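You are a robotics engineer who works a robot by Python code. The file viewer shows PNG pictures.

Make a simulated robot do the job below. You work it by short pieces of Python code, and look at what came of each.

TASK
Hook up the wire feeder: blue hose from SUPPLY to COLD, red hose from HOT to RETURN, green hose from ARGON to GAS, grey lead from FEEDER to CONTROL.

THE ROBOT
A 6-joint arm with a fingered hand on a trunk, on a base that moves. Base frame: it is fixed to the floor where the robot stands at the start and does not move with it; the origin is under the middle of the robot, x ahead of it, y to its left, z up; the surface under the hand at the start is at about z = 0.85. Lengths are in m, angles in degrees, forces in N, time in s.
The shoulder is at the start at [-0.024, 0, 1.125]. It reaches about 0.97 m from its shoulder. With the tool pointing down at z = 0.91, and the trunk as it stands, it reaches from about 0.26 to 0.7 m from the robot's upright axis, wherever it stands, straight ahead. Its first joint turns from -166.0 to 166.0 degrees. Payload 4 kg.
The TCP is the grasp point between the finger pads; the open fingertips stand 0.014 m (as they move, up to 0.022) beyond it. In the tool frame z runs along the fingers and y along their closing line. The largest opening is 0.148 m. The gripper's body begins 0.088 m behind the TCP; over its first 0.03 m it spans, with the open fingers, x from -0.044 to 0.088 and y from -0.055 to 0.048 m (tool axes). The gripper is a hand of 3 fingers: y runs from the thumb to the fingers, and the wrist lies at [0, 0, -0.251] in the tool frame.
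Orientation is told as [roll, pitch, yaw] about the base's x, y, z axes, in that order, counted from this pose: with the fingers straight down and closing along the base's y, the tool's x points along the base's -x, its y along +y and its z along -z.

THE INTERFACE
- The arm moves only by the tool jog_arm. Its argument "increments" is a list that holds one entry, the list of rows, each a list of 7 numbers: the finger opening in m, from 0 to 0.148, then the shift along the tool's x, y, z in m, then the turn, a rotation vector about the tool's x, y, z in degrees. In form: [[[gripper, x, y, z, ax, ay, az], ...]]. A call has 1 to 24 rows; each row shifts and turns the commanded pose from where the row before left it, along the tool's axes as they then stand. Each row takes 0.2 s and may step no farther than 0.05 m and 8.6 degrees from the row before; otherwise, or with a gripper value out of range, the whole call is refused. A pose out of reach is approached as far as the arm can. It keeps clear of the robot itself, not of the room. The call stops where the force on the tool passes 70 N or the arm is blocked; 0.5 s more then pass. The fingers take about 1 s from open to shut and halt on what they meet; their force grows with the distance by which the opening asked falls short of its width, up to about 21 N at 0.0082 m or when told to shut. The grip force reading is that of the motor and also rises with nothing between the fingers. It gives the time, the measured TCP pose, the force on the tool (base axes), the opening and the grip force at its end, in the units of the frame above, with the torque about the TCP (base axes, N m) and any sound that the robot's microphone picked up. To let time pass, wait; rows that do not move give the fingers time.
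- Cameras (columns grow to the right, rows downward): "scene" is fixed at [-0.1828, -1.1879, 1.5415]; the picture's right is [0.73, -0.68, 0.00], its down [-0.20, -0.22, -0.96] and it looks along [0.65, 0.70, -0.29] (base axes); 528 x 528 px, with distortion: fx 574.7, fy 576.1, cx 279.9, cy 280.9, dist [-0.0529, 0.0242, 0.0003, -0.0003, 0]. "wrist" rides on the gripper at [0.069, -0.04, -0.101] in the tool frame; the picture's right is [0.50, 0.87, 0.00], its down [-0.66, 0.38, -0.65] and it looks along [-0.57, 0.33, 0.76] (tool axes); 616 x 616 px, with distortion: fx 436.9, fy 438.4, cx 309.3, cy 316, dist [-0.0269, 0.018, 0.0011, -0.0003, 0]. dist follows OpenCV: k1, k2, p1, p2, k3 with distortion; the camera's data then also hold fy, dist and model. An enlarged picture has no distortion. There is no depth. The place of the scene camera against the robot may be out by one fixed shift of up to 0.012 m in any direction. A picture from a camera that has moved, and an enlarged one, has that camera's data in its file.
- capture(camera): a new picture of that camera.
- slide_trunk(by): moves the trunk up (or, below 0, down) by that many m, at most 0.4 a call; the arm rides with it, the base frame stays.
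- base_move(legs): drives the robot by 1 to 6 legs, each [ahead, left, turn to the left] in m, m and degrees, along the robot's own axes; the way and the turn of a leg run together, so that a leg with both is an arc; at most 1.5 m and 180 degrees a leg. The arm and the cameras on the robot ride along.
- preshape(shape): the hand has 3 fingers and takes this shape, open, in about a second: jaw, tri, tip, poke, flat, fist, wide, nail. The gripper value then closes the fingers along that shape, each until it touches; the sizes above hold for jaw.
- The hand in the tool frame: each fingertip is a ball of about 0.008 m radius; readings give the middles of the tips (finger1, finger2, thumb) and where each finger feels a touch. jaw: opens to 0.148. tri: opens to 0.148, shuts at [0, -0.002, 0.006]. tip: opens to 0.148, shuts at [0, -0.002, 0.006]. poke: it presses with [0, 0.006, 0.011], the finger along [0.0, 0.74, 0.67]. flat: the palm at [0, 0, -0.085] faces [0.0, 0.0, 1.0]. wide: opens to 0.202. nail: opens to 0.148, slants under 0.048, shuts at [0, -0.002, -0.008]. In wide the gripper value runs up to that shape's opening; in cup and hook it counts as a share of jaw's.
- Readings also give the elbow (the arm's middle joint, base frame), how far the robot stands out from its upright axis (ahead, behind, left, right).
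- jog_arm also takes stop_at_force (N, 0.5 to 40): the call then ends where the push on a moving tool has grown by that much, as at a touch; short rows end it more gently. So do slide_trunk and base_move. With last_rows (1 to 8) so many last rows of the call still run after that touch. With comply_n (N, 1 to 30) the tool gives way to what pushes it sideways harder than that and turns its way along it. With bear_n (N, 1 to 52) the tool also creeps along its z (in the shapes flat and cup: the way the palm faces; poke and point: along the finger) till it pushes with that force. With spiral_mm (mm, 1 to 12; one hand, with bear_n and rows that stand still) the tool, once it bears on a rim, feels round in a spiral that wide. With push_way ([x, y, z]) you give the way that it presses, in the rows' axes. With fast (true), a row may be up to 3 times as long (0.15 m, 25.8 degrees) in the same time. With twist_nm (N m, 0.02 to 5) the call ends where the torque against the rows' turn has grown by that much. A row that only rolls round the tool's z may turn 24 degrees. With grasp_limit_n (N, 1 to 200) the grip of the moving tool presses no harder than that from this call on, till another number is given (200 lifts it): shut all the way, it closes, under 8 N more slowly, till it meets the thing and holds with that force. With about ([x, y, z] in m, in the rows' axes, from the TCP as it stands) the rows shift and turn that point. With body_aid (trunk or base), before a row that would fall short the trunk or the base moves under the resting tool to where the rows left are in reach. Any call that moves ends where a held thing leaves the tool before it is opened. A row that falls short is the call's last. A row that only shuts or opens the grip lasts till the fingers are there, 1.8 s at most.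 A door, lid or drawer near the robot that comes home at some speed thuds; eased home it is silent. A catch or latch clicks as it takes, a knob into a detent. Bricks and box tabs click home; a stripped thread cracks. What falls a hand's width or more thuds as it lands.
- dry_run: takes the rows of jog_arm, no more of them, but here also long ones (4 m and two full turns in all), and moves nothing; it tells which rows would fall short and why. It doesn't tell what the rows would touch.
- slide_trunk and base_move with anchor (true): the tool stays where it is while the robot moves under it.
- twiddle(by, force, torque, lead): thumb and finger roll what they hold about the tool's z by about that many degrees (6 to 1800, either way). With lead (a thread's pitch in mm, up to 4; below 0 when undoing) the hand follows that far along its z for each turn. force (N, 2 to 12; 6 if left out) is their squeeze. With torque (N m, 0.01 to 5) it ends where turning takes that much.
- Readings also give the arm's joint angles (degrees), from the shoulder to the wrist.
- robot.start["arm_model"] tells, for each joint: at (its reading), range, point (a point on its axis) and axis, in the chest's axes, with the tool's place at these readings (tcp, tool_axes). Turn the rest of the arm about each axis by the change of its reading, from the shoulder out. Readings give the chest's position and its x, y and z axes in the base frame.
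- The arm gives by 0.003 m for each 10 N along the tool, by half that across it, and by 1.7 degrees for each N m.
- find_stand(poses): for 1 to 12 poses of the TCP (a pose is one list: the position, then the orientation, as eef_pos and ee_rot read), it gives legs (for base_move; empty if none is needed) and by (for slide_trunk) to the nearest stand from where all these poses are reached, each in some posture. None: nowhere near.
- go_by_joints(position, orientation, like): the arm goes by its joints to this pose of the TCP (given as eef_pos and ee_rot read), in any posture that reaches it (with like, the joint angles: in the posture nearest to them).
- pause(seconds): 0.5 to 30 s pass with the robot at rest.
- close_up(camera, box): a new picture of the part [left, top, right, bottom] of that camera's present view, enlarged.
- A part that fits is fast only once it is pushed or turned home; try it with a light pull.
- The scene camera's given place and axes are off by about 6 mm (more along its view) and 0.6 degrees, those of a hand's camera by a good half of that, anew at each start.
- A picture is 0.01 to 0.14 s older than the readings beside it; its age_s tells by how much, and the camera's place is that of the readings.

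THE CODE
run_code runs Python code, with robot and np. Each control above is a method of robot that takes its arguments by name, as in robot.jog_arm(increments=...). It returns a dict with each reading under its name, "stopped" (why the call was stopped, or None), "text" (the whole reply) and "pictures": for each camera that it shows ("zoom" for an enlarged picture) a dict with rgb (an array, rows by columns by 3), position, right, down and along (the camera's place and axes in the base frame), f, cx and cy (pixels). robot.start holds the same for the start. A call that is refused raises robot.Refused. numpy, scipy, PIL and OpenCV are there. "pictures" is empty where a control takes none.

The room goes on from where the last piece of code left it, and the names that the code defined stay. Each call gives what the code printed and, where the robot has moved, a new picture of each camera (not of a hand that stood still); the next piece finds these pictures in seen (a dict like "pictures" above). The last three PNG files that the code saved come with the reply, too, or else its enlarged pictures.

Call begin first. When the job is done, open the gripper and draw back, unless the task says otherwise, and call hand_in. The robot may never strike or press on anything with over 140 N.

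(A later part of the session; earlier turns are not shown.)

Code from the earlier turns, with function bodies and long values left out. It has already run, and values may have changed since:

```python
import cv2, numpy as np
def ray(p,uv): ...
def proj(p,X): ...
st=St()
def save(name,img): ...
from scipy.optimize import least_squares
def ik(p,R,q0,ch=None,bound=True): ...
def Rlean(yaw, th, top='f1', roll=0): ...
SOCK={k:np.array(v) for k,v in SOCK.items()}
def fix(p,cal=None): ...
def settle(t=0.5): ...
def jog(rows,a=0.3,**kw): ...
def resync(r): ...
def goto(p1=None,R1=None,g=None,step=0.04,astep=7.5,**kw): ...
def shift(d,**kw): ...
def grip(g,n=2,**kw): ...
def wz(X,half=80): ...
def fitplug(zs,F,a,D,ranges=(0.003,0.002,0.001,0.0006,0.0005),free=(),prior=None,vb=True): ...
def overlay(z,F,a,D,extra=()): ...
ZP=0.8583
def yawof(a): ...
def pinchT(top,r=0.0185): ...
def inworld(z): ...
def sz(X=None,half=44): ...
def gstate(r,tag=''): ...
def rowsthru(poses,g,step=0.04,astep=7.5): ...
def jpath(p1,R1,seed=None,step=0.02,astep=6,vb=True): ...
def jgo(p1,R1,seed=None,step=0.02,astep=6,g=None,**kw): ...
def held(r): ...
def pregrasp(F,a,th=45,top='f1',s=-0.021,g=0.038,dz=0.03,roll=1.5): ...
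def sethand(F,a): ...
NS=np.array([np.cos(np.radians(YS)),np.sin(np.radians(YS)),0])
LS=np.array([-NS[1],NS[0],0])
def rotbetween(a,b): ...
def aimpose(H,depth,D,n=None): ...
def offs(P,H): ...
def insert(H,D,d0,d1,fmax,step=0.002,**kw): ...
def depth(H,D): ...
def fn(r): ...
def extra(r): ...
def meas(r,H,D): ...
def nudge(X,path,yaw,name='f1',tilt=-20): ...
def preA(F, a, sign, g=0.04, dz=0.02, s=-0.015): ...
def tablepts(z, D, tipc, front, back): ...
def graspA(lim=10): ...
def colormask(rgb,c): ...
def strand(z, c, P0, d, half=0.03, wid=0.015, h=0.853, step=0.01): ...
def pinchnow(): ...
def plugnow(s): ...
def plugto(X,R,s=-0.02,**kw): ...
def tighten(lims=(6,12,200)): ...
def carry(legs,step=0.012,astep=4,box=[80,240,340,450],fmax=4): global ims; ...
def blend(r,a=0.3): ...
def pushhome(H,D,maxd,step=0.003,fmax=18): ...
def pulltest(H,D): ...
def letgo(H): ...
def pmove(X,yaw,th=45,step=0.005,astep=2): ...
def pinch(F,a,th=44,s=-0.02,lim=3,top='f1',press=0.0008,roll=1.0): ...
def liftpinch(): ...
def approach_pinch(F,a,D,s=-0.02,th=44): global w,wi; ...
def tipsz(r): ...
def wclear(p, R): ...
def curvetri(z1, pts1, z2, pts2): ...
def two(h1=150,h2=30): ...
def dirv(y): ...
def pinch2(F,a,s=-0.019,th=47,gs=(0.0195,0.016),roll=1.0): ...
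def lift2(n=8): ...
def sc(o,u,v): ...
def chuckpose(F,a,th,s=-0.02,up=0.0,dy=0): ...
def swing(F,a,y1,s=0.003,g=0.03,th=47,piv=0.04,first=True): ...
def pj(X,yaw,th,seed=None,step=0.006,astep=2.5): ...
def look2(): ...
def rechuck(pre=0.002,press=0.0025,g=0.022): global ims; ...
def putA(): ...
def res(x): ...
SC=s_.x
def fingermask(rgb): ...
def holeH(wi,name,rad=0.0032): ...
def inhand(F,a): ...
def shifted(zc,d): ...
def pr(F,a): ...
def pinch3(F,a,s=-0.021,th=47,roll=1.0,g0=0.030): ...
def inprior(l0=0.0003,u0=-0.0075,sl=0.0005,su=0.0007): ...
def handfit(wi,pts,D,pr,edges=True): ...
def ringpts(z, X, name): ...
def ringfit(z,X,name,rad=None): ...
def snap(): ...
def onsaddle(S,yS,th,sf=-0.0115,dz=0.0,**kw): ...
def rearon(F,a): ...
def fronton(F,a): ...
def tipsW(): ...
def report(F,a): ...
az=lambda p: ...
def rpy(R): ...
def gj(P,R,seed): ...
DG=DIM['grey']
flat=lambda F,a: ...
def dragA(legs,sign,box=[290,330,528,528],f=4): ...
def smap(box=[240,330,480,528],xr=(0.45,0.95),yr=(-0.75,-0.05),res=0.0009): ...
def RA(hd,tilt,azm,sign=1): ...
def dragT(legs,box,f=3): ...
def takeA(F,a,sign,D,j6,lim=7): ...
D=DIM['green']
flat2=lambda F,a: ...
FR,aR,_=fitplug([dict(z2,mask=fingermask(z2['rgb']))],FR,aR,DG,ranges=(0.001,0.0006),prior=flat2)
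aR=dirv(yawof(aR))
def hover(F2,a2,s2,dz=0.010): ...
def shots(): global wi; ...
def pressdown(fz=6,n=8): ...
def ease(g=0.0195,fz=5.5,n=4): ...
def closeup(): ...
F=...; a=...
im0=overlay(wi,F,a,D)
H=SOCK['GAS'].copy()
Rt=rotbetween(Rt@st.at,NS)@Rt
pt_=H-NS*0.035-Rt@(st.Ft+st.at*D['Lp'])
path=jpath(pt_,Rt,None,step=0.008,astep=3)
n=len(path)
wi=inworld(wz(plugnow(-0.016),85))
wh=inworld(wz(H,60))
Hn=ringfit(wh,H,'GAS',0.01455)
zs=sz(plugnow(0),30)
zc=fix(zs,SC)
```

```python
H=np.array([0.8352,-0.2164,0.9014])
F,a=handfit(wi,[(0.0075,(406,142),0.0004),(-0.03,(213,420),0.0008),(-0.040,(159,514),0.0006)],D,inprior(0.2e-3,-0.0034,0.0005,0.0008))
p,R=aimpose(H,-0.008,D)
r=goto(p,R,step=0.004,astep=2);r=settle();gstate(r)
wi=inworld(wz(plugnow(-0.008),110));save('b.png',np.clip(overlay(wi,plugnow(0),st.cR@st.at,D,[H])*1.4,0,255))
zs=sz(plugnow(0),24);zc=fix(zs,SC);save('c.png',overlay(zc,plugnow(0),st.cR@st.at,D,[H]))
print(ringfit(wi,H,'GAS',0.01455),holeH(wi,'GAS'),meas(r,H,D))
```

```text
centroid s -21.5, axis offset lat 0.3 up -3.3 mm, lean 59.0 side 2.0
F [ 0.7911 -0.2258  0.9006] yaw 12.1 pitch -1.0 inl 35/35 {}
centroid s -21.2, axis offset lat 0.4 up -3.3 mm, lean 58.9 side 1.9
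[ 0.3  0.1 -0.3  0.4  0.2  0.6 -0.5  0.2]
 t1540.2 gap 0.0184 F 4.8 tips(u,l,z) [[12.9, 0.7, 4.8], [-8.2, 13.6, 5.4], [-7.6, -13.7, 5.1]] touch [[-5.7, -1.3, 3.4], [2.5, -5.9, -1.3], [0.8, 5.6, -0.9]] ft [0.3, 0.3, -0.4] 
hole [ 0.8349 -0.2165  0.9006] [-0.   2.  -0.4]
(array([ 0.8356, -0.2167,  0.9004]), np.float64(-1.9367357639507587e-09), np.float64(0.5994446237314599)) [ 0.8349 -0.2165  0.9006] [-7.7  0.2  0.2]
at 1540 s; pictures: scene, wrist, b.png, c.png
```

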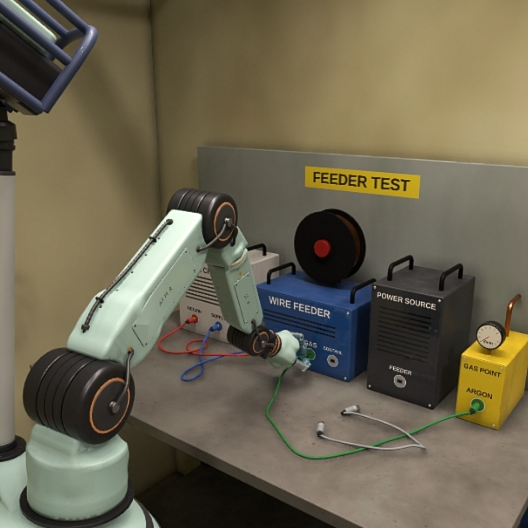

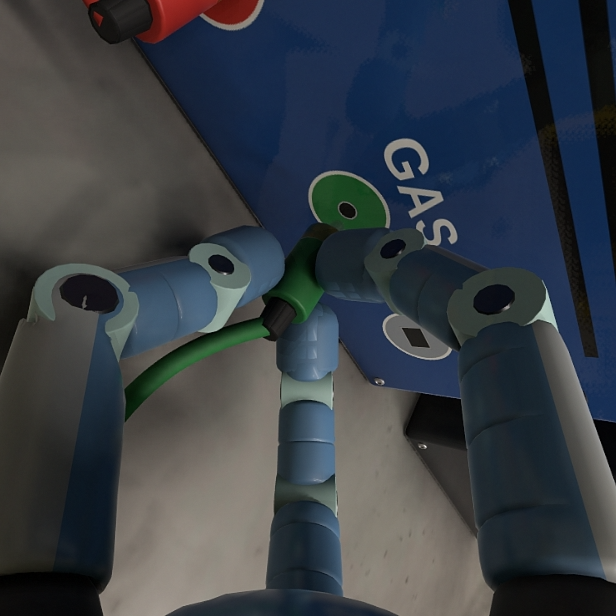

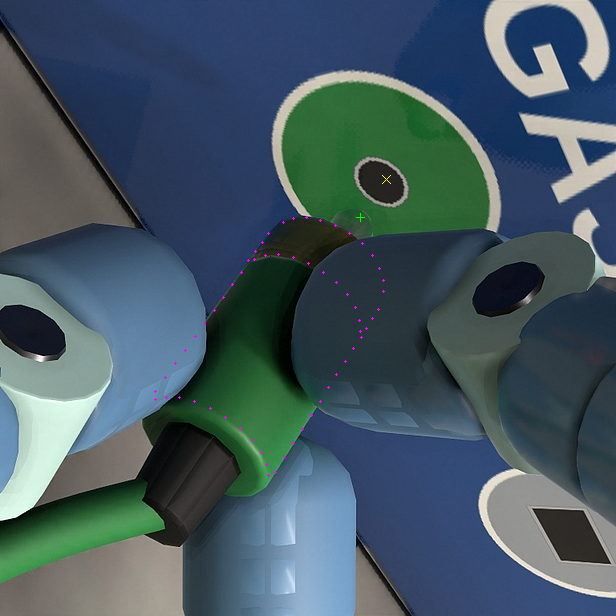

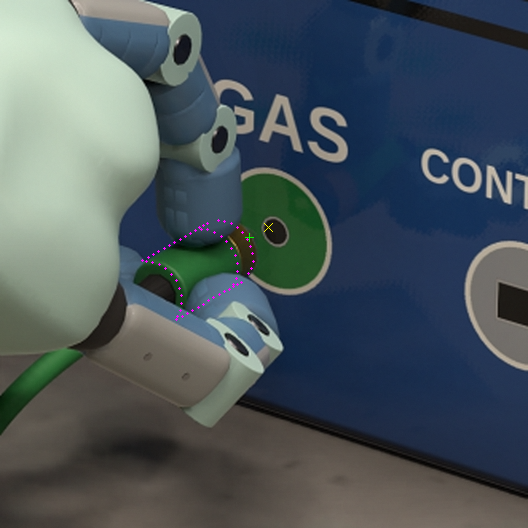

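```python
H=np.array([0.8352,-0.2166,0.9008])
r=insert(H,D,-0.004,0.006,3,step=0.0015)
r=settle();print(meas(r,H,D),fn(r))
wi=inworld(wz(plugnow(-0.010),110));save('b.png',np.clip(overlay(wi,plugnow(0),st.cR@st.at,D,[H])*1.4,0,255))
save('c.png',sz(H,24)['rgb'])
```

```text
STOPPED stopped in row 7: the force on the tool changed by as much as was asked; the commanded pose now lies on the row's line, as far along as the tool got
 t1542.8 gap 0.0184 F 7.3 tips(u,l,z) [[12.3, -0.1, 3.7], [-6.6, 14.3, 5.4], [-6.7, -13.1, 5.2]] touch [[-4.8, 1.9, 4.4], [2.0, -5.8, -1.0], [0.0, 4.6, -1.2]] ft [-0.4, -1.3, 0.4] stopped in row 7: the force on the tool changed by as much as was asked; the commanded pose now lies on the row's line, as far along as the tool got
tip depth/lat/up [ 3.6906 -1.4499 -1.5777] force n,l,z [-0.6 -1.2  0.4] None
[ 3.6 -1.4 -1.7] [-1.  -0.9  0. ]
at 1543 s; pictures: scene, wrist, b.png, c.png
```

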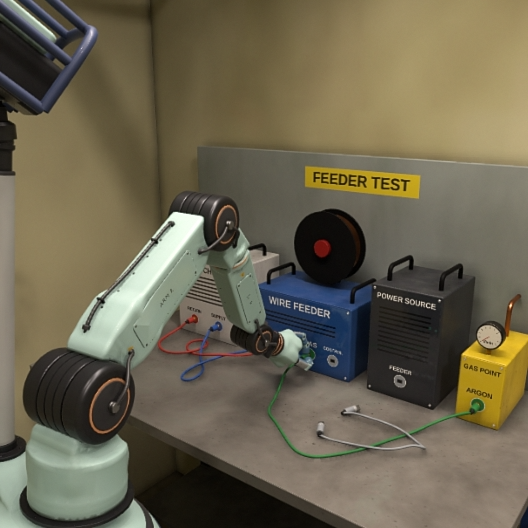

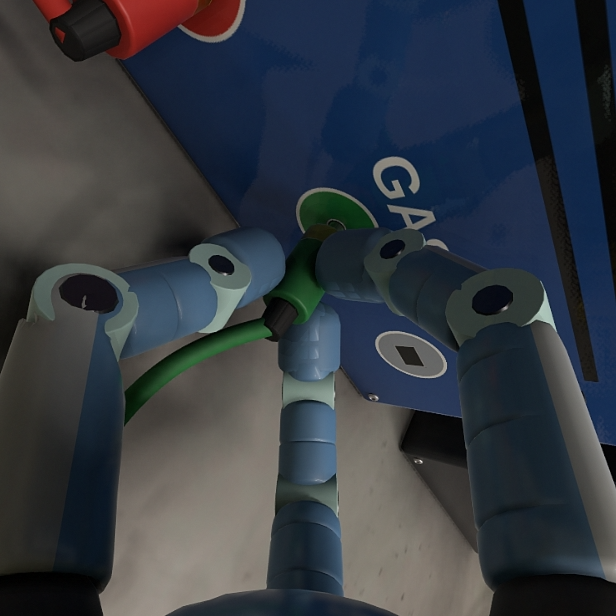

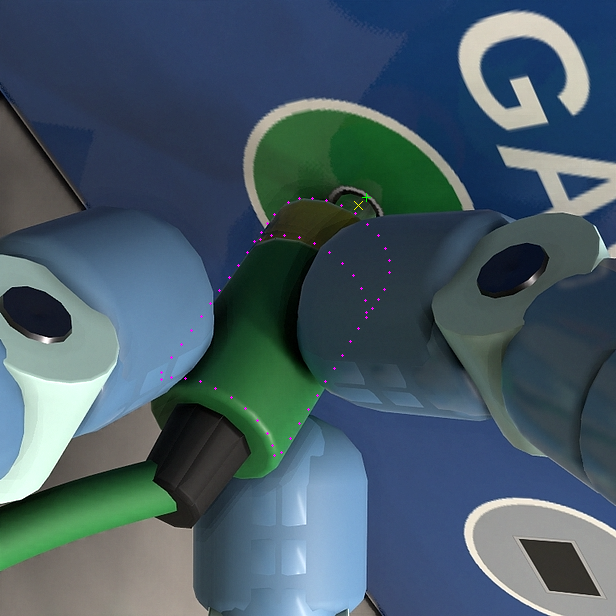

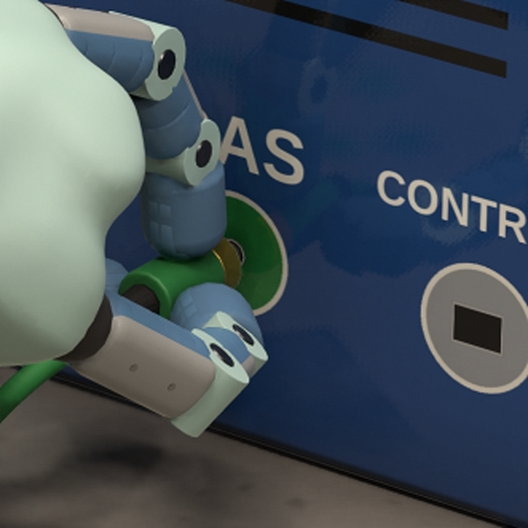

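```python
r=shift(NS*0.0005+LS*0.0008+[0,0,0.0008],step=0.0004,grasp_limit_n=12,a=0);gstate(r);print(meas(r,H,D),fn(r))
r=shift(NS*0.0005,step=0.0002,grasp_limit_n=200,a=0);gstate(r);print(meas(r,H,D),fn(r))
if held(r):
    sn=pushhome(H,D,0.020,step=0.002)
r=settle();print(meas(r,H,D),fn(r))
wi=inworld(wz(plugnow(-0.016),110));save('b.png',np.clip(overlay(wi,plugnow(0),st.cR@st.at,D,[H])*1.4,0,255))
save('c.png',sz(H,24)['rgb'])
```

```text
t1544.6 gap 0.0173 F 11.7 tips(u,l,z) [[11.4, 0.3, 3.5], [-6.6, 13.2, 4.7], [-6.7, -13.1, 5.2]] touch [[-5.9, 0.6, 4.0], [0.5, -4.6, 0.9], [0.1, 5.4, -1.2]] ft [-2.5, -1.5, -0.5] 
[4.7 1.4 0.4] [-2.7 -1.  -0.5]
 t1545.7 gap 0.0183 F 21.0 tips(u,l,z) [[11.4, 0.3, 3.5], [-6.4, 12.5, 3.8], [-7.1, -12.4, 3.9]] touch [[-3.6, 0.6, 6.6], [0.8, -3.1, -0.4], [0.5, 5.1, 0.3]] ft [-0.8, -1.4, 1.9] 
[5.2 1.4 0.8] [-1.  -1.2  1.9]
[ 6.7 -0.6 -0.8] [ 5.  -1.1  1.4] [-3.1 -0.9  3.1] 21.3 []
[ 8.7 -0.6 -0.8] [5.3 0.4 1.2] [-5.9 -1.7  2.8] 21.7 []
[10.7 -0.6 -0.8] [ 7.4 -0.1  3.2] [-9.  -2.   4.8] 21.4 []
[12.7 -0.6 -0.8] [8.  1.  1.3] [-9.3 -1.6  4.6] 21.4 []
[14.7 -0.6 -0.8] [ 8.6 -0.4  1.5] [-13.5  -1.1   5.8] 20.8 []
[16.7 -0.6 -0.8] [ 9.5 -0.1  0.2] [-12.3  -0.8   3.9] 20.5 []
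[18.7 -0.6 -0.8] [12.9  0.6  0.6] [-15.2  -2.    6. ] 20.9 ['heard: snap']
 t1551.7 gap 0.0188 F 20.9 tips(u,l,z) [[11.0, -0.3, 1.8], [-6.4, 12.5, 3.8], [-7.1, -12.4, 3.9]] touch [[-2.7, 1.6, 9.0], [0.1, -4.3, 0.2], [-0.0, 5.3, -0.3]] ft [-14.6, -4.7, 6.0] 
[12.9  0.6  0.5] [-14.9  -1.4   5.2]
at 1552 s; pictures: scene, wrist, b.png, c.png
```

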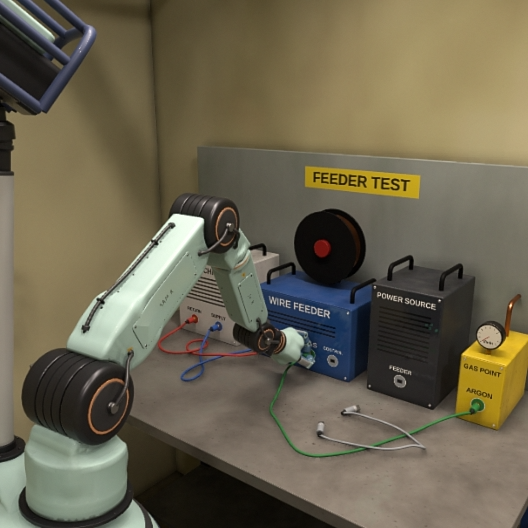

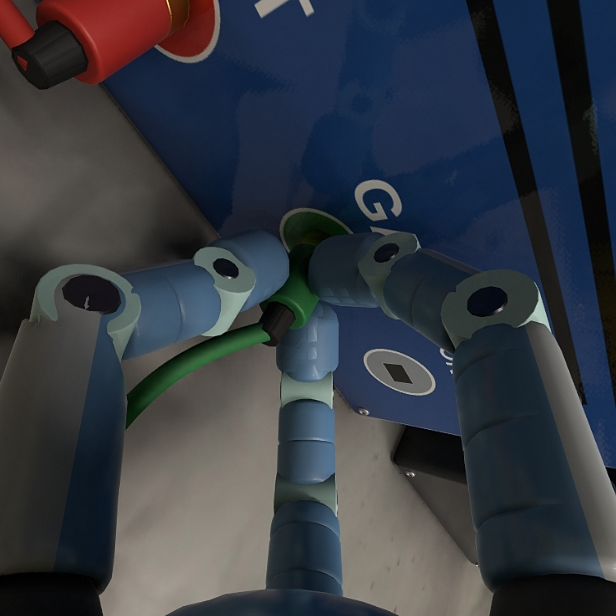

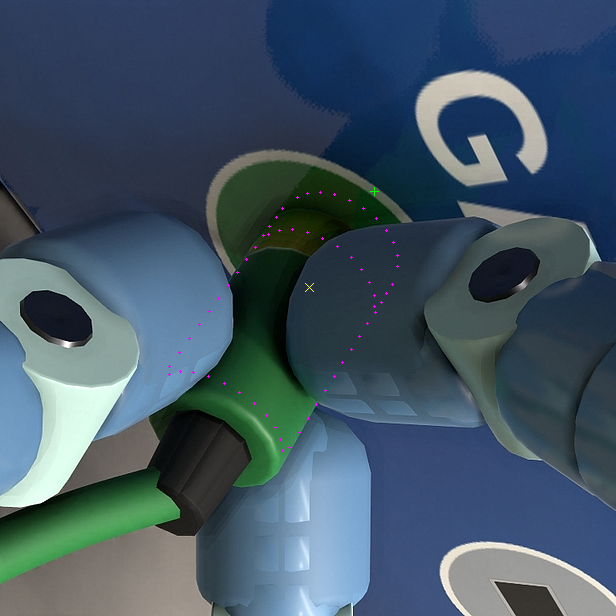

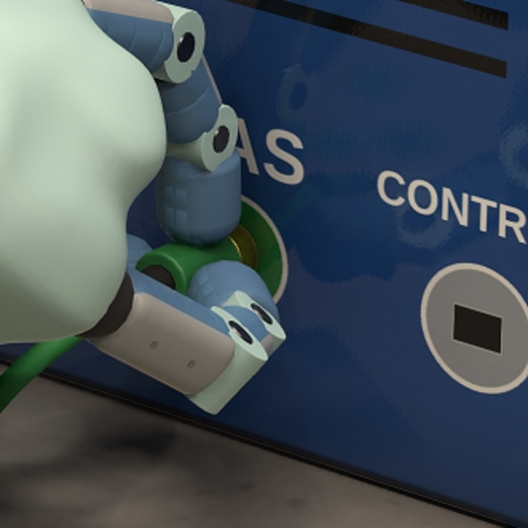

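```python
pulltest(H,D)
r=letgo(H)
r=shift(-NS*0.04+[0,0,0.02],step=0.02);r=settle()
wi=inworld(wz(H-NS*0.02,130));save('a.png',np.clip(wi['rgb']*1.3,0,255))
save('c.png',sz(H,30)['rgb'])
print(r['joint angles'],st.cp)
```

```text
[16.7 -0.6 -0.8] [12.7  0.5  0.4] [-11.   -0.6   4. ] []
[14.7 -0.6 -0.8] [12.4  0.5  0.3] [-8.1 -0.7  4.7] []
[12.7 -0.6 -0.8] [11.6  1.   0.7] [-2.6 -0.1  3.8] []
[10.7 -0.6 -0.8] [11.4  0.9  0.6] [-0.6 -0.2  2.4] []
[ 8.7 -0.6 -0.8] [10.8 -0.6  0.8] [ 4.7 -2.2  2.3] []
 t1558.8 gap 0.0359 F 0.0 tips(u,l,z) [[25.1, -0.2, 6.3], [-12.1, 21.5, 5.1], [-11.7, -21.5, 4.8]] touch [None, None, None] ft [-0.4, -0.4, -0.1] 
crop origin 154 168 scale 3
 t1563.1 gap 0.0367 F 0.1 tips(u,l,z) [[25.1, -0.2, 6.3], [-13.2, 22.5, 6.3], [-12.4, -22.3, 6.0]] touch [None, None, None] ft [-0.3, -0.3, 0.4] 
[-21.2, 30.5, 0.0, 113.4, 18.1, -30.8, 46.6] [ 0.7577 -0.2303  0.9867]
at 1565 s; pictures: scene, wrist, b.png, a.png, c.png
```

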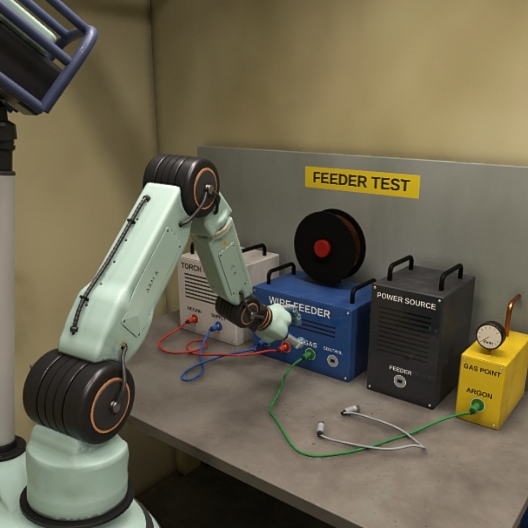

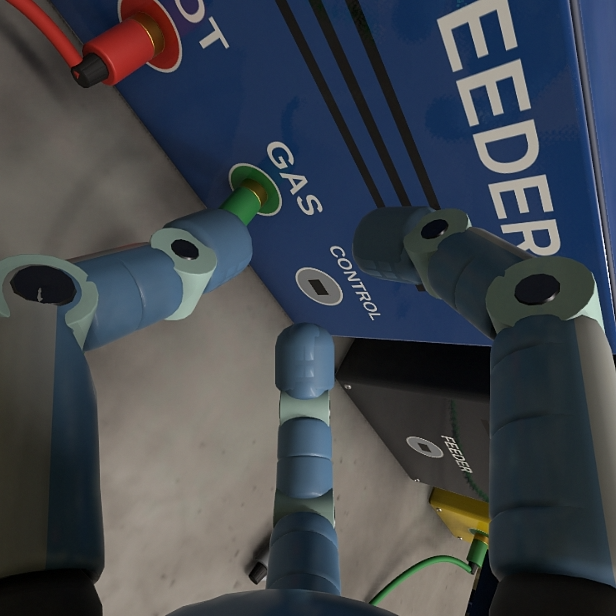

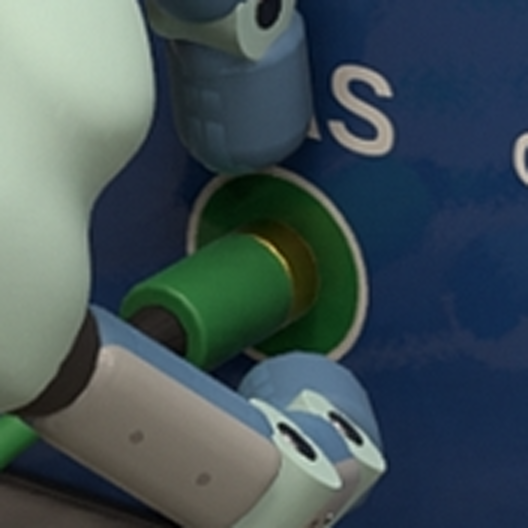

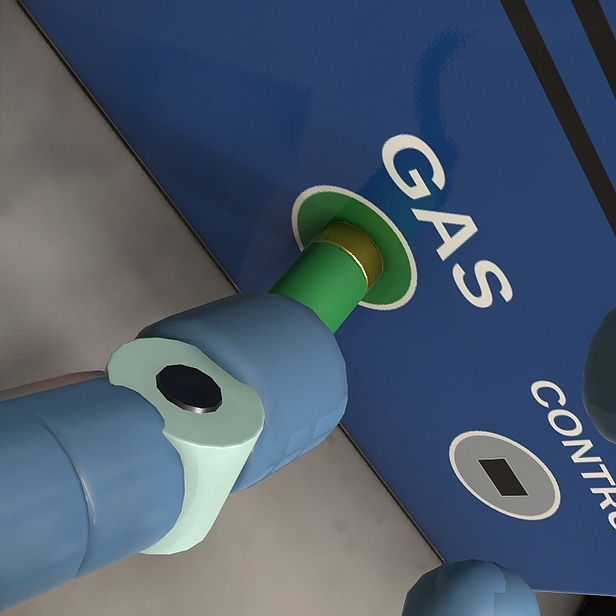

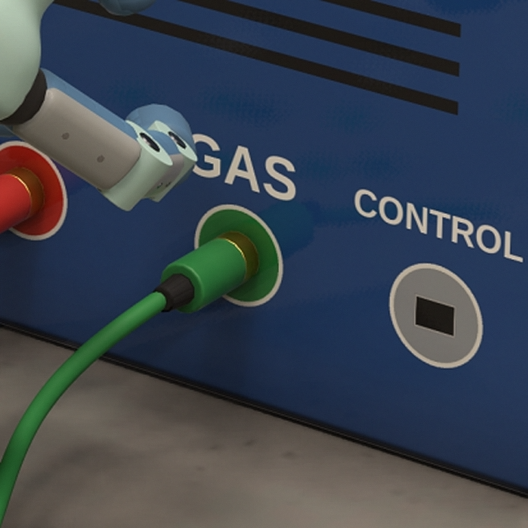

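```python
wC=inworld(wz(SOCK['CONTROL'],40))
FL=np.array([0.652,-0.436,ZP]);aL=dirv(38)
P=np.array([0.655,-0.47,0.945])
r=jgo(P,Rlean(25,52,'f1'),[0,20,0,130,-30,-25,80],step=0.03,astep=7,g=0.148);r=settle();print(r['joint angles'])
zL=inworld(wz(FL-aL*0.008,70));zR=inworld(wz(FR-aR*0.008,60))
FL,aL,_=fitplug([zL],FL,aL,DG,ranges=(0.004,0.003,0.002,0.001,0.0006),prior=flat2)
FR,aR,_=fitplug([zR],FR,aR,DG,ranges=(0.004,0.003,0.002,0.001,0.0006),prior=flat2)
save('a.png',overlay(zL,FL,aL,DG));save('b.png',overlay(zR,FR,aR,DG));save('c.png',wC['rgb'])
```

```text
q [-21.3  30.4   0.  113.6  18.4 -31.   46.5] -> [ 17.7  26.    0.  130.3 -55.  -42.7  78.9] err 0.0 dev 0.044 n 9
[17.7, 26.3, 0.0, 130.0, -55.1, -42.7, 78.9]
F [ 0.6473 -0.4344  0.8583] yaw 38.1 pitch 0.1 inl 61/65 {}
F [ 0.762  -0.4371  0.8583] yaw -10.9 pitch 6.7 inl 47/59 {}
at 1567 s; pictures: scene, wrist, a.png, b.png, c.png
```

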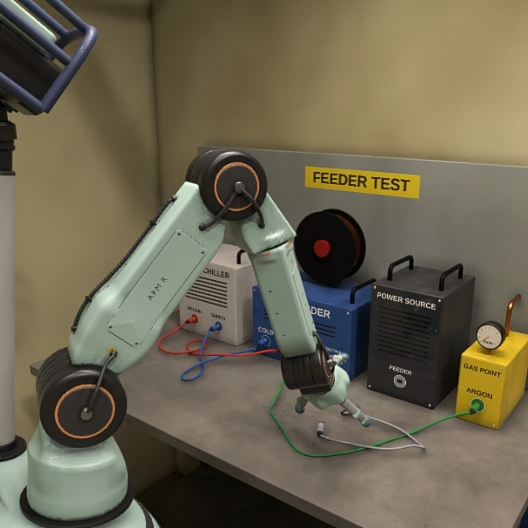

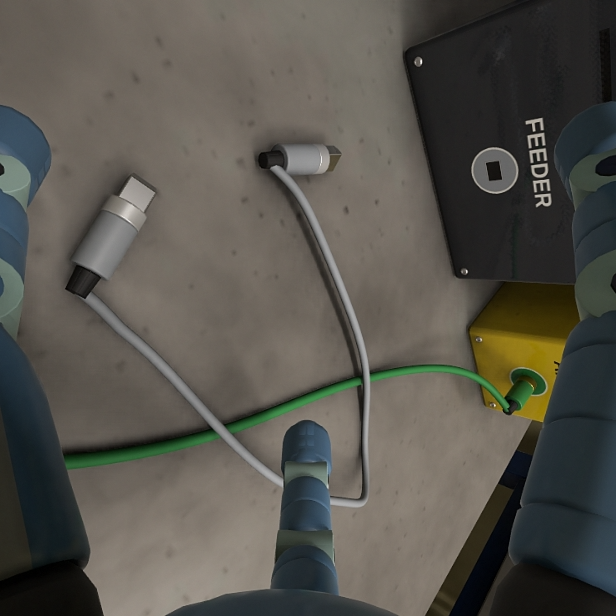

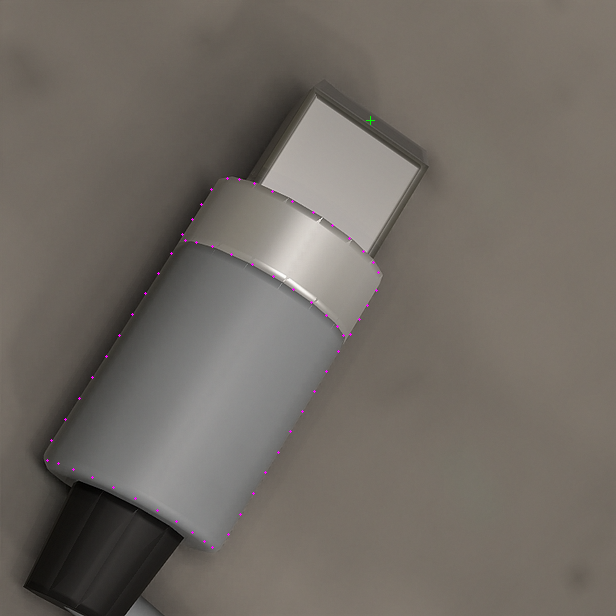

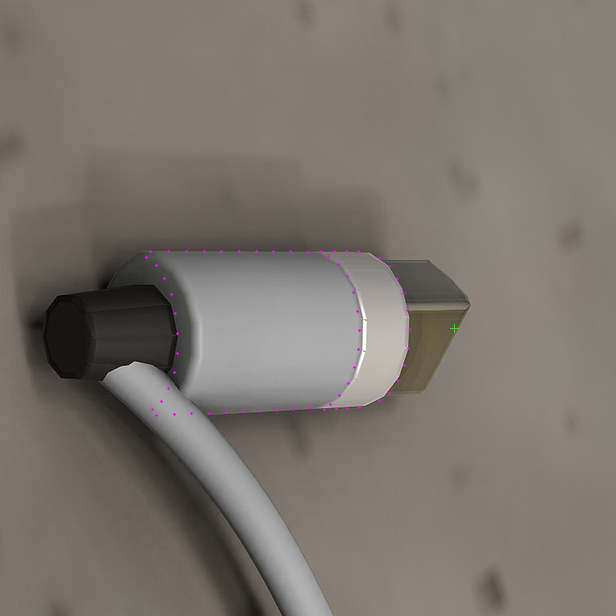

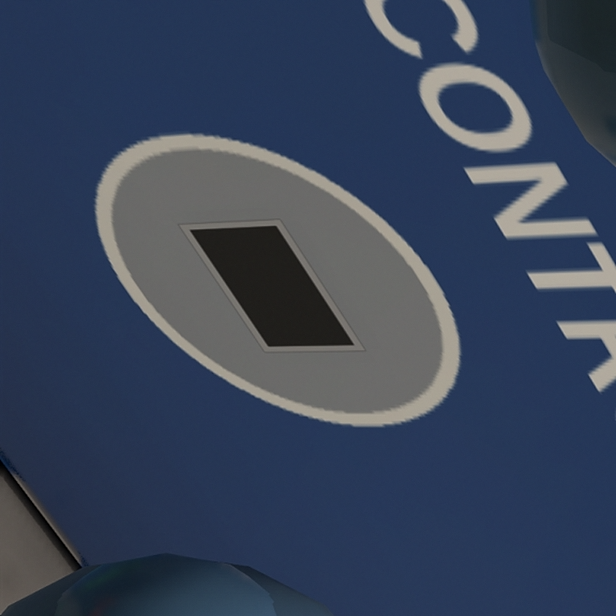

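```python
def onface(z,uv,X):
    o,d=ray(z,uv);return o+d*((X-o)@NS)/(d@NS)
C=np.array([onface(wC,u,SOCK['CONTROL']) for u in ((190,230),(276,226),(354,345),(268,346))]);print(np.array([offs(c,SOCK['CONTROL']) for c in C]).round(2))
def frame(a,roll):
    l=np.cross([0,0,1.],a);l/=np.linalg.norm(l);u=np.cross(a,l);c,s=np.cos(np.radians(roll)),np.sin(np.radians(roll))
    return c*l+s*u,-s*l+c*u   # roll>0: left side up
def corner(F,a,roll,sl,su,w,h,s):
    l,u=frame(a,roll);return F+a*s+l*sl*w/2+u*su*h/2
FR0,aR0,_=fitplug([zR],FR,dirv(yawof(aR)),DG,ranges=(0.001,0.0006),prior=lambda F,a:[(F[2]-ZP)/0.001,a[2]/0.001])
def res(x):
    w,h,s,rL,rR=x
    o=[proj(zL,corner(FL,aL,rL,1,1,w,h,s))-(314,91),proj(zL,corner(FL,aL,rL,-1,1,w,h,s))-(424,167)]
    o+=[proj(zR,corner(FR0,aR0,rR,1,1,w,h,s))-(469,305),proj(zR,corner(FR0,aR0,rR,1,-1,w,h,s))-(430,261),proj(zR,corner(FR0,aR0,rR,-1,1,w,h,s))-(423,392)]
    return np.concatenate(o)
so=least_squares(res,[0.0115,0.0075,0.012,0,60],x_scale=[1e-3,1e-3,1e-3,5,5]);print(so.x,so.fun.round(1))
PW,PH,PS=so.x[:3]
def pinov(z,F,a,roll,im=None,col=(0,255,255)):
    im=z['rgb'].copy() if im is None else im
    cs=[(1,1),(-1,1),(-1,-1),(1,-1)]
    for i in range(4):
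        for A,B in ((corner(F,a,roll,*cs[i],PW,PH,PS),corner(F,a,roll,*cs[(i+1)%4],PW,PH,PS)),(corner(F,a,roll,*cs[i],PW,PH,0),corner(F,a,roll,*cs[i],PW,PH,PS))):
            for u in proj(z,np.linspace(A,B,9)):cv2.circle(im,tuple(int(round(c)) for c in u),1,col,-1)
    return im
save('a.png',np.hstack([pinov(zL,FL,aL,so.x[3]),pinov(zR,FR0,aR0,so.x[4])]))
```

```text
[[ 0.    8.34 -5.8 ]
 [ 0.    8.27  3.22]
 [-0.   -4.91  3.1 ]
 [ 0.   -4.8  -5.97]]
F [ 0.7604 -0.4369  0.8587] yaw -9.7 pitch 0.0 inl 53/63 {}
[ 0.0114  0.0076  0.011  -7.9748 45.5144] [-0.2 -1.9  1.2  0.4 -0.9  0.8 -1.5  1.8 -0.6 -0.3]
at 1567 s; pictures: a.png
```

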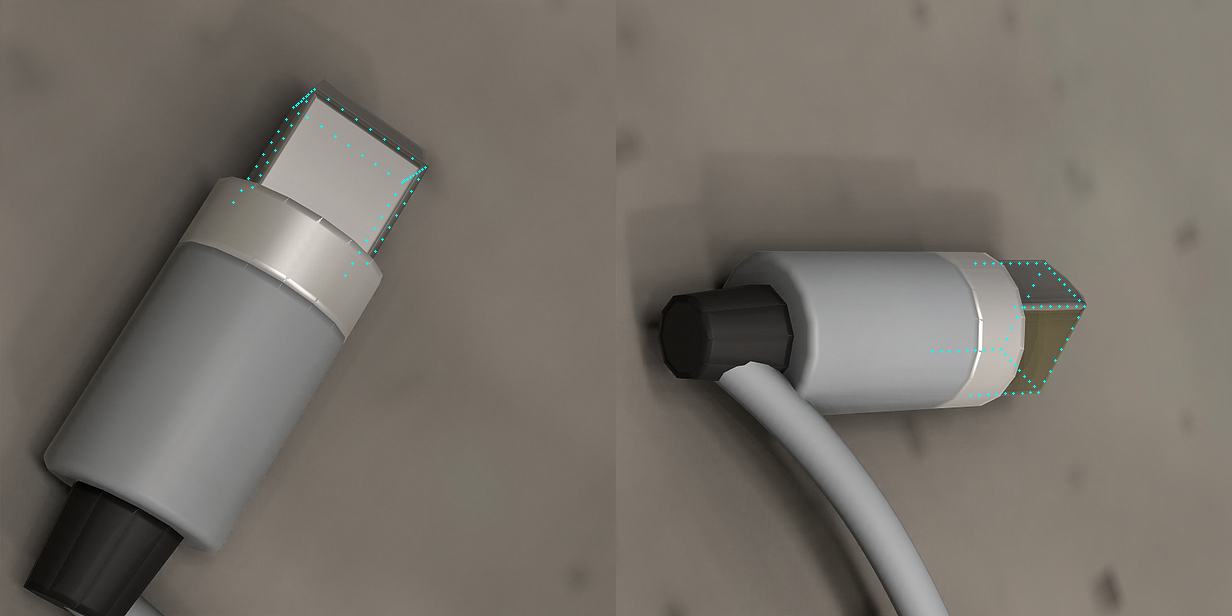

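```python
PW,PH,PS=0.0115,0.0077,0.011
aL=dirv(yawof(aL));FR,aR=np.r_[FR0[:2],ZP],dirv(yawof(aR0))
R=Rlean(yawof(aL),47,'f1',1.0);X=FL-aL*0.021;print(ik(X-R@pinchT('f1'),R,r['joint angles']))
r=jgo(X-R@pinchT('f1')+[0,0,0.05],R,None,step=0.02,astep=6,g=0.034)
r=pregrasp(FL,aL,47,'f1',-0.021,g=0.034,dz=0.016,roll=1.0);r=settle();print(r['joint angles'])
z=inworld(wz(FL-aL*0.010,110));F_,a_,_=fitplug([dict(z,mask=fingermask(z['rgb']))],FL,aL,DG,ranges=(0.003,0.002,0.001,0.0006),prior=flat2)
save('a.png',pinov(z,F_,a_,-8,overlay(z,F_,a_,DG)))
```

```text
(array([ 17.9,  36.4,   0. , 125.7, -66.8, -43.9,  76.2]), 0.0)
q [ 17.7  26.1   0.  130.2 -55.  -42.8  78.8] -> [ 18.2  28.5   0.  127.2 -73.5 -41.8  85. ] err 0.0 dev 0.002 n 3
[17.9, 33.8, 0.0, 126.1, -68.9, -43.4, 79.1]
F [ 0.6473 -0.4361  0.8583] yaw 39.0 pitch 1.2 inl 56/60 {}
at 1570 s; pictures: scene, wrist, a.png
```

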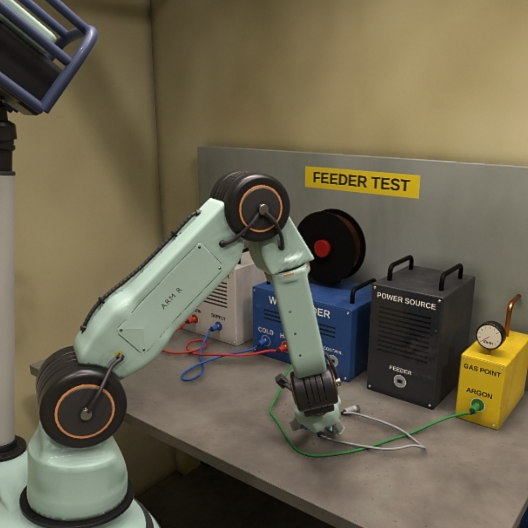

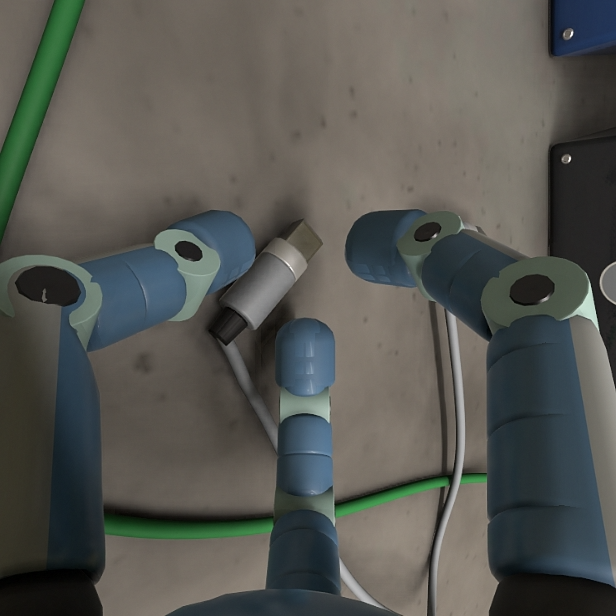

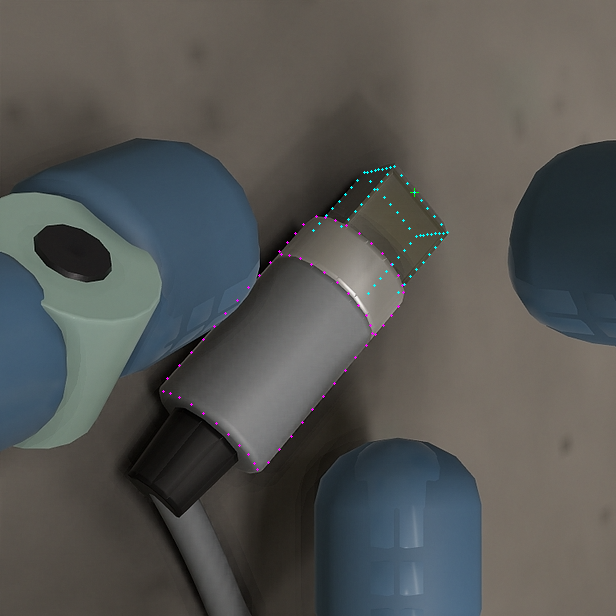

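```python
FL,aL=F_,dirv(38.5)
r=pinch3(FL,aL,-0.022)
r=lift2()
if held(r):r=shift([0,0,0.016],step=0.003);gstate(r)
wi=inworld(wz(plugnow(-0.013),100));save('a.png',np.clip(wi['rgb']*1.3,0,255))
```

```text
STOPPED stopped in row 8: the force on the tool changed by as much as was asked; the commanded pose now lies on the row's line, as far along as the tool got
touch at [0.2 0.2 1.3]
 t1574.4 gap 0.0257 F 0.1 tips(u,l,z) [[21.1, -0.4, 6.0], [-10.2, 17.5, 5.8], [-9.7, -17.6, 6.3]] touch [None, None, [-5.0, 1.7, 7.4]] ft [-1.3, 1.5, 5.3] 
0.0195 t1576.2 gap 0.0203 F 1.8 tips(u,l,z) [[13.3, 1.0, 3.9], [-5.8, 14.6, 5.3], [-8.0, -14.6, 4.8]] touch [None, [-1.3, -6.2, 1.0], [-0.7, 7.2, 0.6]] ft [-0.8, 0.2, 1.0] 
0.016 t1577.8 gap 0.0184 F 4.6 tips(u,l,z) [[12.8, 0.4, 3.8], [-5.7, 13.6, 4.9], [-7.9, -13.8, 4.9]] touch [None, [-0.3, -6.2, 1.8], [-1.5, 6.5, 1.0]] ft [1.4, -0.2, 2.0] 
[0.8759 0.8613 0.8603]
 t1583.4 gap 0.0142 F 0.3 tips(u,l,z) [[14.7, 0.1, 6.0], [-7.4, 14.3, 6.0], [-7.6, -13.1, 6.1]] touch [None, [-0.8, -6.9, 1.8], [-1.6, 6.2, 1.2]] ft [0.1, -1.2, -1.4] 
[0.8872 0.8707 0.8711]
STOPPED stopped in row 4: the held thing left the tool; the commanded pose is now the measured one
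 t1584.5 gap 0.0156 F 0.0 tips(u,l,z) [[15.8, 0.1, 5.2], [-8.2, 13.8, 6.0], [-7.6, -13.1, 6.1]] touch [None, None, None] ft [0.4, 0.4, -0.1] stopped in row 4: the held thing left the tool; the commanded pose is now the measured one
at 1585 s; pictures: scene, wrist, a.png
```

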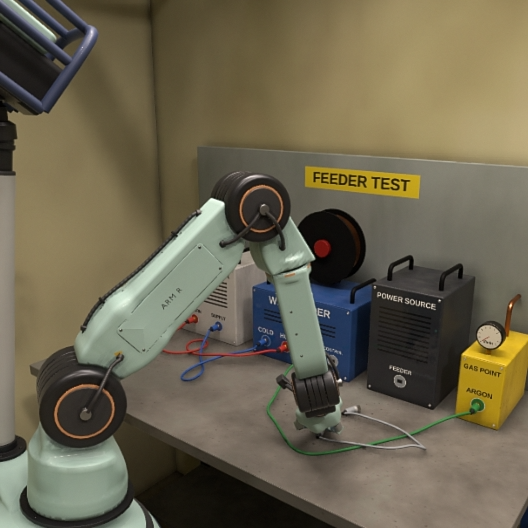

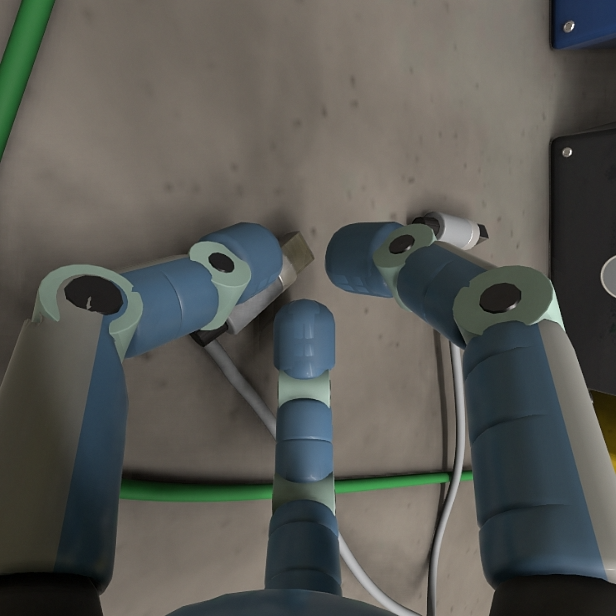

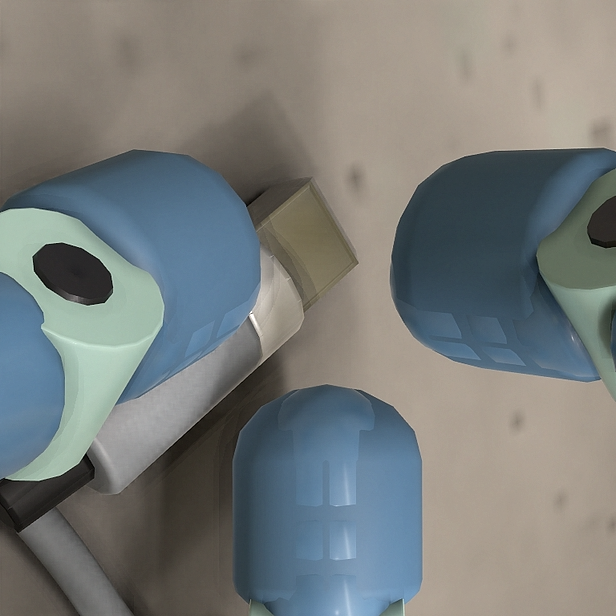

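```python
r=grip(0.036,2);r=pregrasp(FL,aL,47,'f1',-0.021,g=0.036,dz=0.016,roll=1.0);r=settle()
z=inworld(wz(FL-aL*0.010,110));F_,a_,_=fitplug([dict(z,mask=fingermask(z['rgb']))],FL,aL,DG,ranges=(0.004,0.003,0.002,0.001,0.0006),prior=flat2)
save('a.png',pinov(z,F_,a_,-8,overlay(z,F_,a_,DG)))
```

```text
F [ 0.6497 -0.4387  0.8583] yaw 29.9 pitch -0.0 inl 32/40 {}
at 1587 s; pictures: scene, wrist, a.png
```

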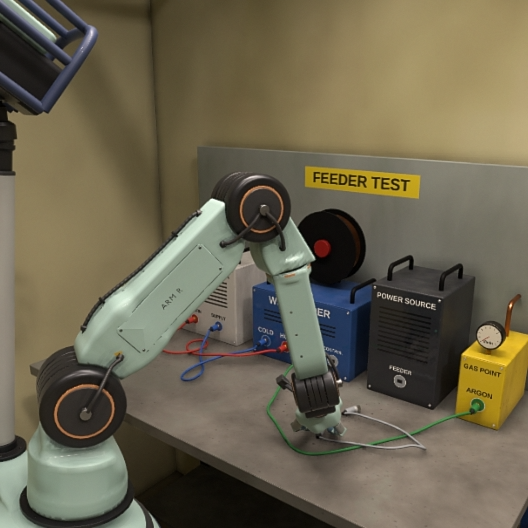

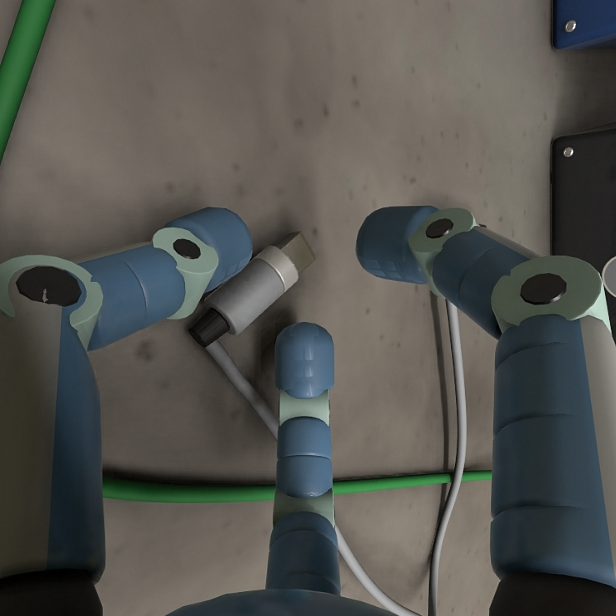

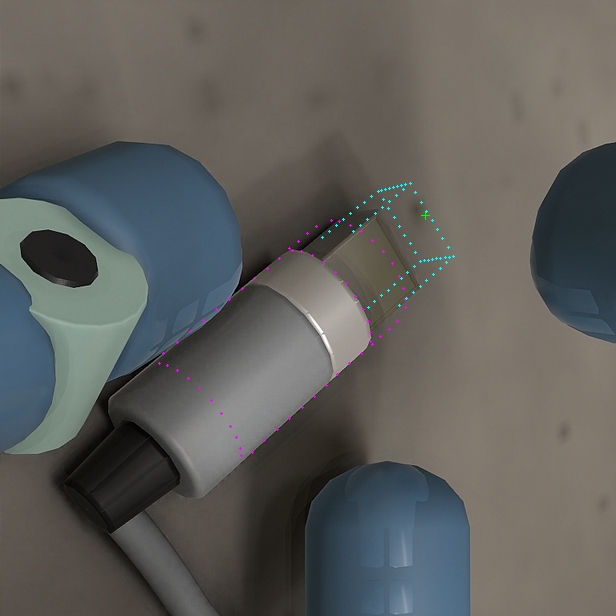

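```python
F_,a_,_=fitplug([dict(z,mask=fingermask(z['rgb']))],F_-a_*0.007,a_,DG,ranges=(0.002,0.001,0.0006),prior=flat2)
def rollfit(z,F,a,pts,r0=0):
    so=least_squares(lambda x:np.concatenate([proj(z,corner(F,a,x[0],sl,su,PW,PH,PS+x[1]*1e-3))-uv for sl,su,uv in pts]+[[x[1]*3]]),[r0,0.]);print('roll',so.x.round(1),so.fun.round(1));return so.x[0]
rl=rollfit(z,F_,a_,[(1,1,(378,209)),(-1,1,(421,290))])
im=pinov(z,F_,a_,rl,overlay(z,F_,a_,DG))
FL,aL=F_,dirv(yawof(a_))
r=pregrasp(FL,aL,47,'f1',-0.022,g=0.034,dz=0.016,roll=1.0)
def lift3():
    for i in range(9):
        r=shift([0,0,0.001 if i<5 else 0.002],step=0.001,a=0)
        if not held(r):break
        if r['gripper_force']<2.5 and st.g>0.015:r=grip(0.0125,2,grasp_limit_n=3);gstate(r,'set')
    gstate(r);print(tipsz(r));return r
r=pinch3(FL,aL,-0.022)
r=lift3()
wi=inworld(wz(plugnow(-0.013),100));save('a.png',np.hstack([im,np.clip(wi['rgb']*1.3,0,255)]))
```

```text
F [ 0.6419 -0.4416  0.8606] yaw 30.3 pitch 0.1 inl 48/55 {}
roll [-2.4  0.1] [ 0.1  2.4 -1.6 -3.7  0.3]
STOPPED stopped in row 8: the force on the tool changed by as much as was asked; the commanded pose now lies on the row's line, as far along as the tool got
touch at [-1.3 -0.4  3.3]
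 t1591.8 gap 0.0247 F 0.1 tips(u,l,z) [[20.9, -0.2, 5.3], [-9.9, 17.6, 6.1], [-9.7, -17.5, 7.0]] touch [None, None, [-4.7, 2.1, 8.2]] ft [-1.0, 2.0, 7.3] 
0.0195 t1593.6 gap 0.0197 F 1.0 tips(u,l,z) [[14.0, -0.2, 3.7], [-6.4, 14.9, 4.8], [-7.8, -13.6, 5.7]] touch [None, [-0.2, -6.5, 1.0], [-2.2, 3.6, 3.8]] ft [-0.3, 0.9, 1.8] 
0.016 t1595.2 gap 0.0146 F 0.2 tips(u,l,z) [[13.1, 0.4, 5.0], [-5.8, 13.6, 6.2], [-7.3, -13.4, 5.6]] touch [None, [0.2, -4.2, 0.4], [-1.8, 5.4, 3.9]] ft [-0.8, -0.5, 3.8] 
[0.8744 0.8596 0.8594]
 t1596.4 gap 0.0138 F 3.0 tips(u,l,z) [[10.2, -0.2, 3.6], [-5.8, 13.6, 6.2], [-7.3, -13.4, 5.6]] touch [[-2.0, 0.3, 9.4], [-0.8, -5.0, 1.1], [-2.0, 5.7, 2.4]] ft [-1.4, -0.9, 4.0] 
 t1601.7 gap 0.0133 F 3.1 tips(u,l,z) [[9.5, -0.1, 3.7], [-5.8, 13.6, 6.2], [-7.3, -13.4, 5.6]] touch [None, [-0.3, -5.3, 1.0], [-0.4, 6.8, 0.0]] ft [1.0, 0.0, -0.9] 
[0.8852 0.8721 0.8719]
at 1602 s; pictures: scene, wrist, a.png
```

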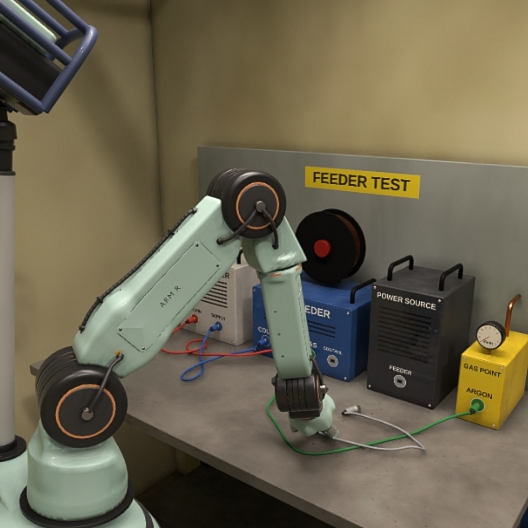

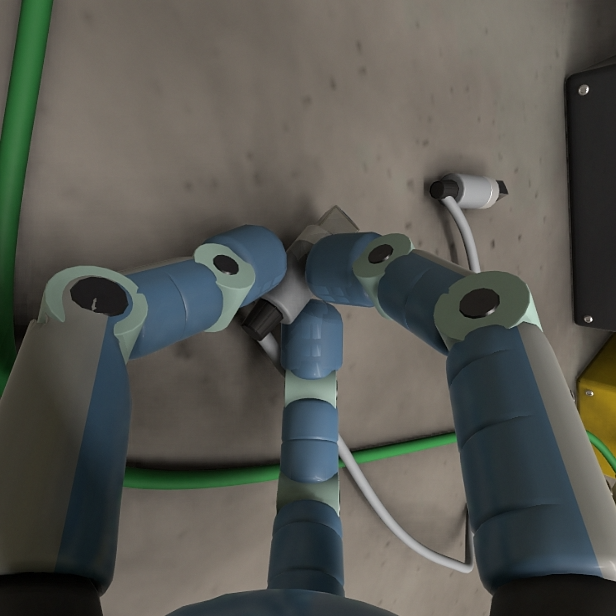

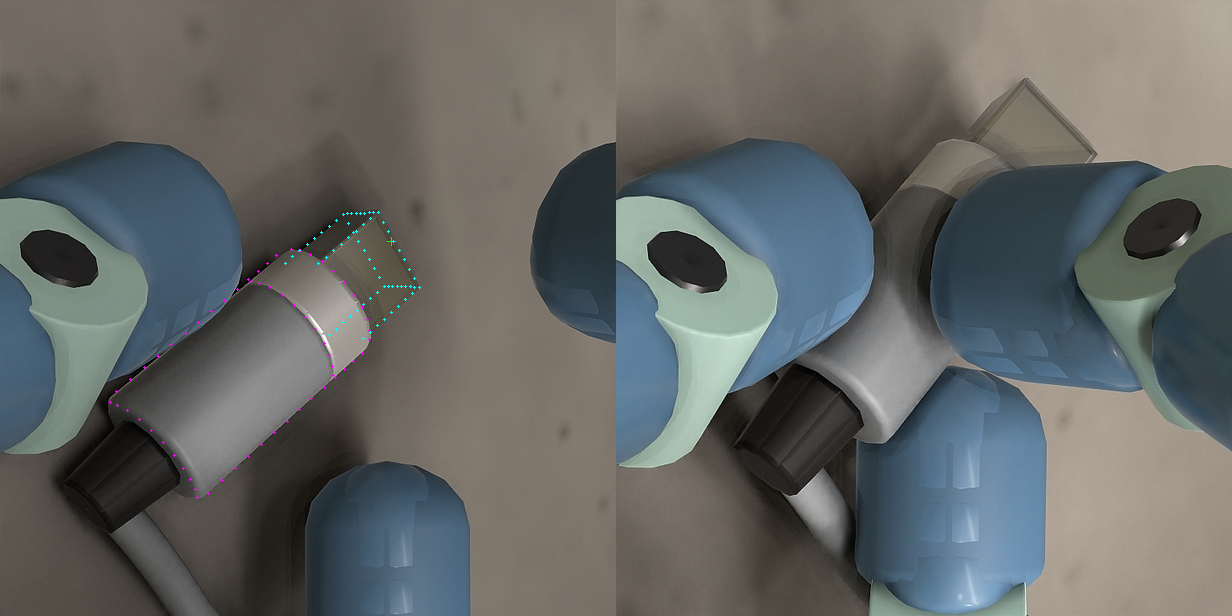

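```python
D=DG
F1,a1=handfit(wi,[(-0.03,(212,378),0.0008),(-0.04,(152,464),0.0006)],D,inprior(0.0,-0.0075))
rl=rollfit(wi,F1,a1,[(1,1,(411,78)),(-1,1,(481,154))])
im0=pinov(wi,F1,a1,rl,overlay(wi,F1,a1,D));report(F1,a1)
r=pmove(FR-aR*0.085+[0,0.0,0.014],yawof(aR)+3,47)
r=settle()
z2=inworld(wz(FR-aR*0.012,80));FR,aR,_=fitplug([dict(z2,mask=fingermask(z2['rgb']))],FR,aR,DG,ranges=(0.003,0.002,0.001,0.0006),prior=lambda F,a:[(F[2]-ZP)/0.0001,a[2]/0.001]);aR=dirv(yawof(aR))
wi=inworld(wz(plugnow(-0.013),100))
save('a.png',np.hstack([im0,overlay(wi,plugnow(0),st.cR@st.at,D)]));save('b.png',overlay(z2,FR,aR,DG))
```

```text
centroid s -19.7, axis offset lat -0.1 up -7.6 mm, lean 43.8 side -4.2
F [ 0.6439 -0.4387  0.8743] yaw 34.0 pitch 9.5 inl 23/26 {}
centroid s -19.3, axis offset lat 0.1 up -7.4 mm, lean 37.3 side -3.7
[ 0.1  0.2 -0.2  0.3 -1.  -2. ]
roll [-29.2  -3.5] [ -1.6   0.6   7.3  -0.3 -10.6]
tips (s,l,z) [[-0.0154, -0.0004, 0.8869], [-0.0249, -0.0132, 0.8738], [-0.0246, 0.0138, 0.8736]]
 t1605.8 gap 0.0133 F 2.9 tips(u,l,z) [[9.5, -0.1, 3.7], [-5.8, 13.6, 6.2], [-7.3, -13.4, 5.6]] touch [None, [-0.3, -5.0, 0.4], [-0.0, 5.9, 0.3]] ft [-0.1, -1.5, -0.7] 
F [ 0.761  -0.4405  0.8605] yaw -9.5 pitch 1.6 inl 58/65 {}
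at 1606 s; pictures: scene, wrist, a.png, b.png
```

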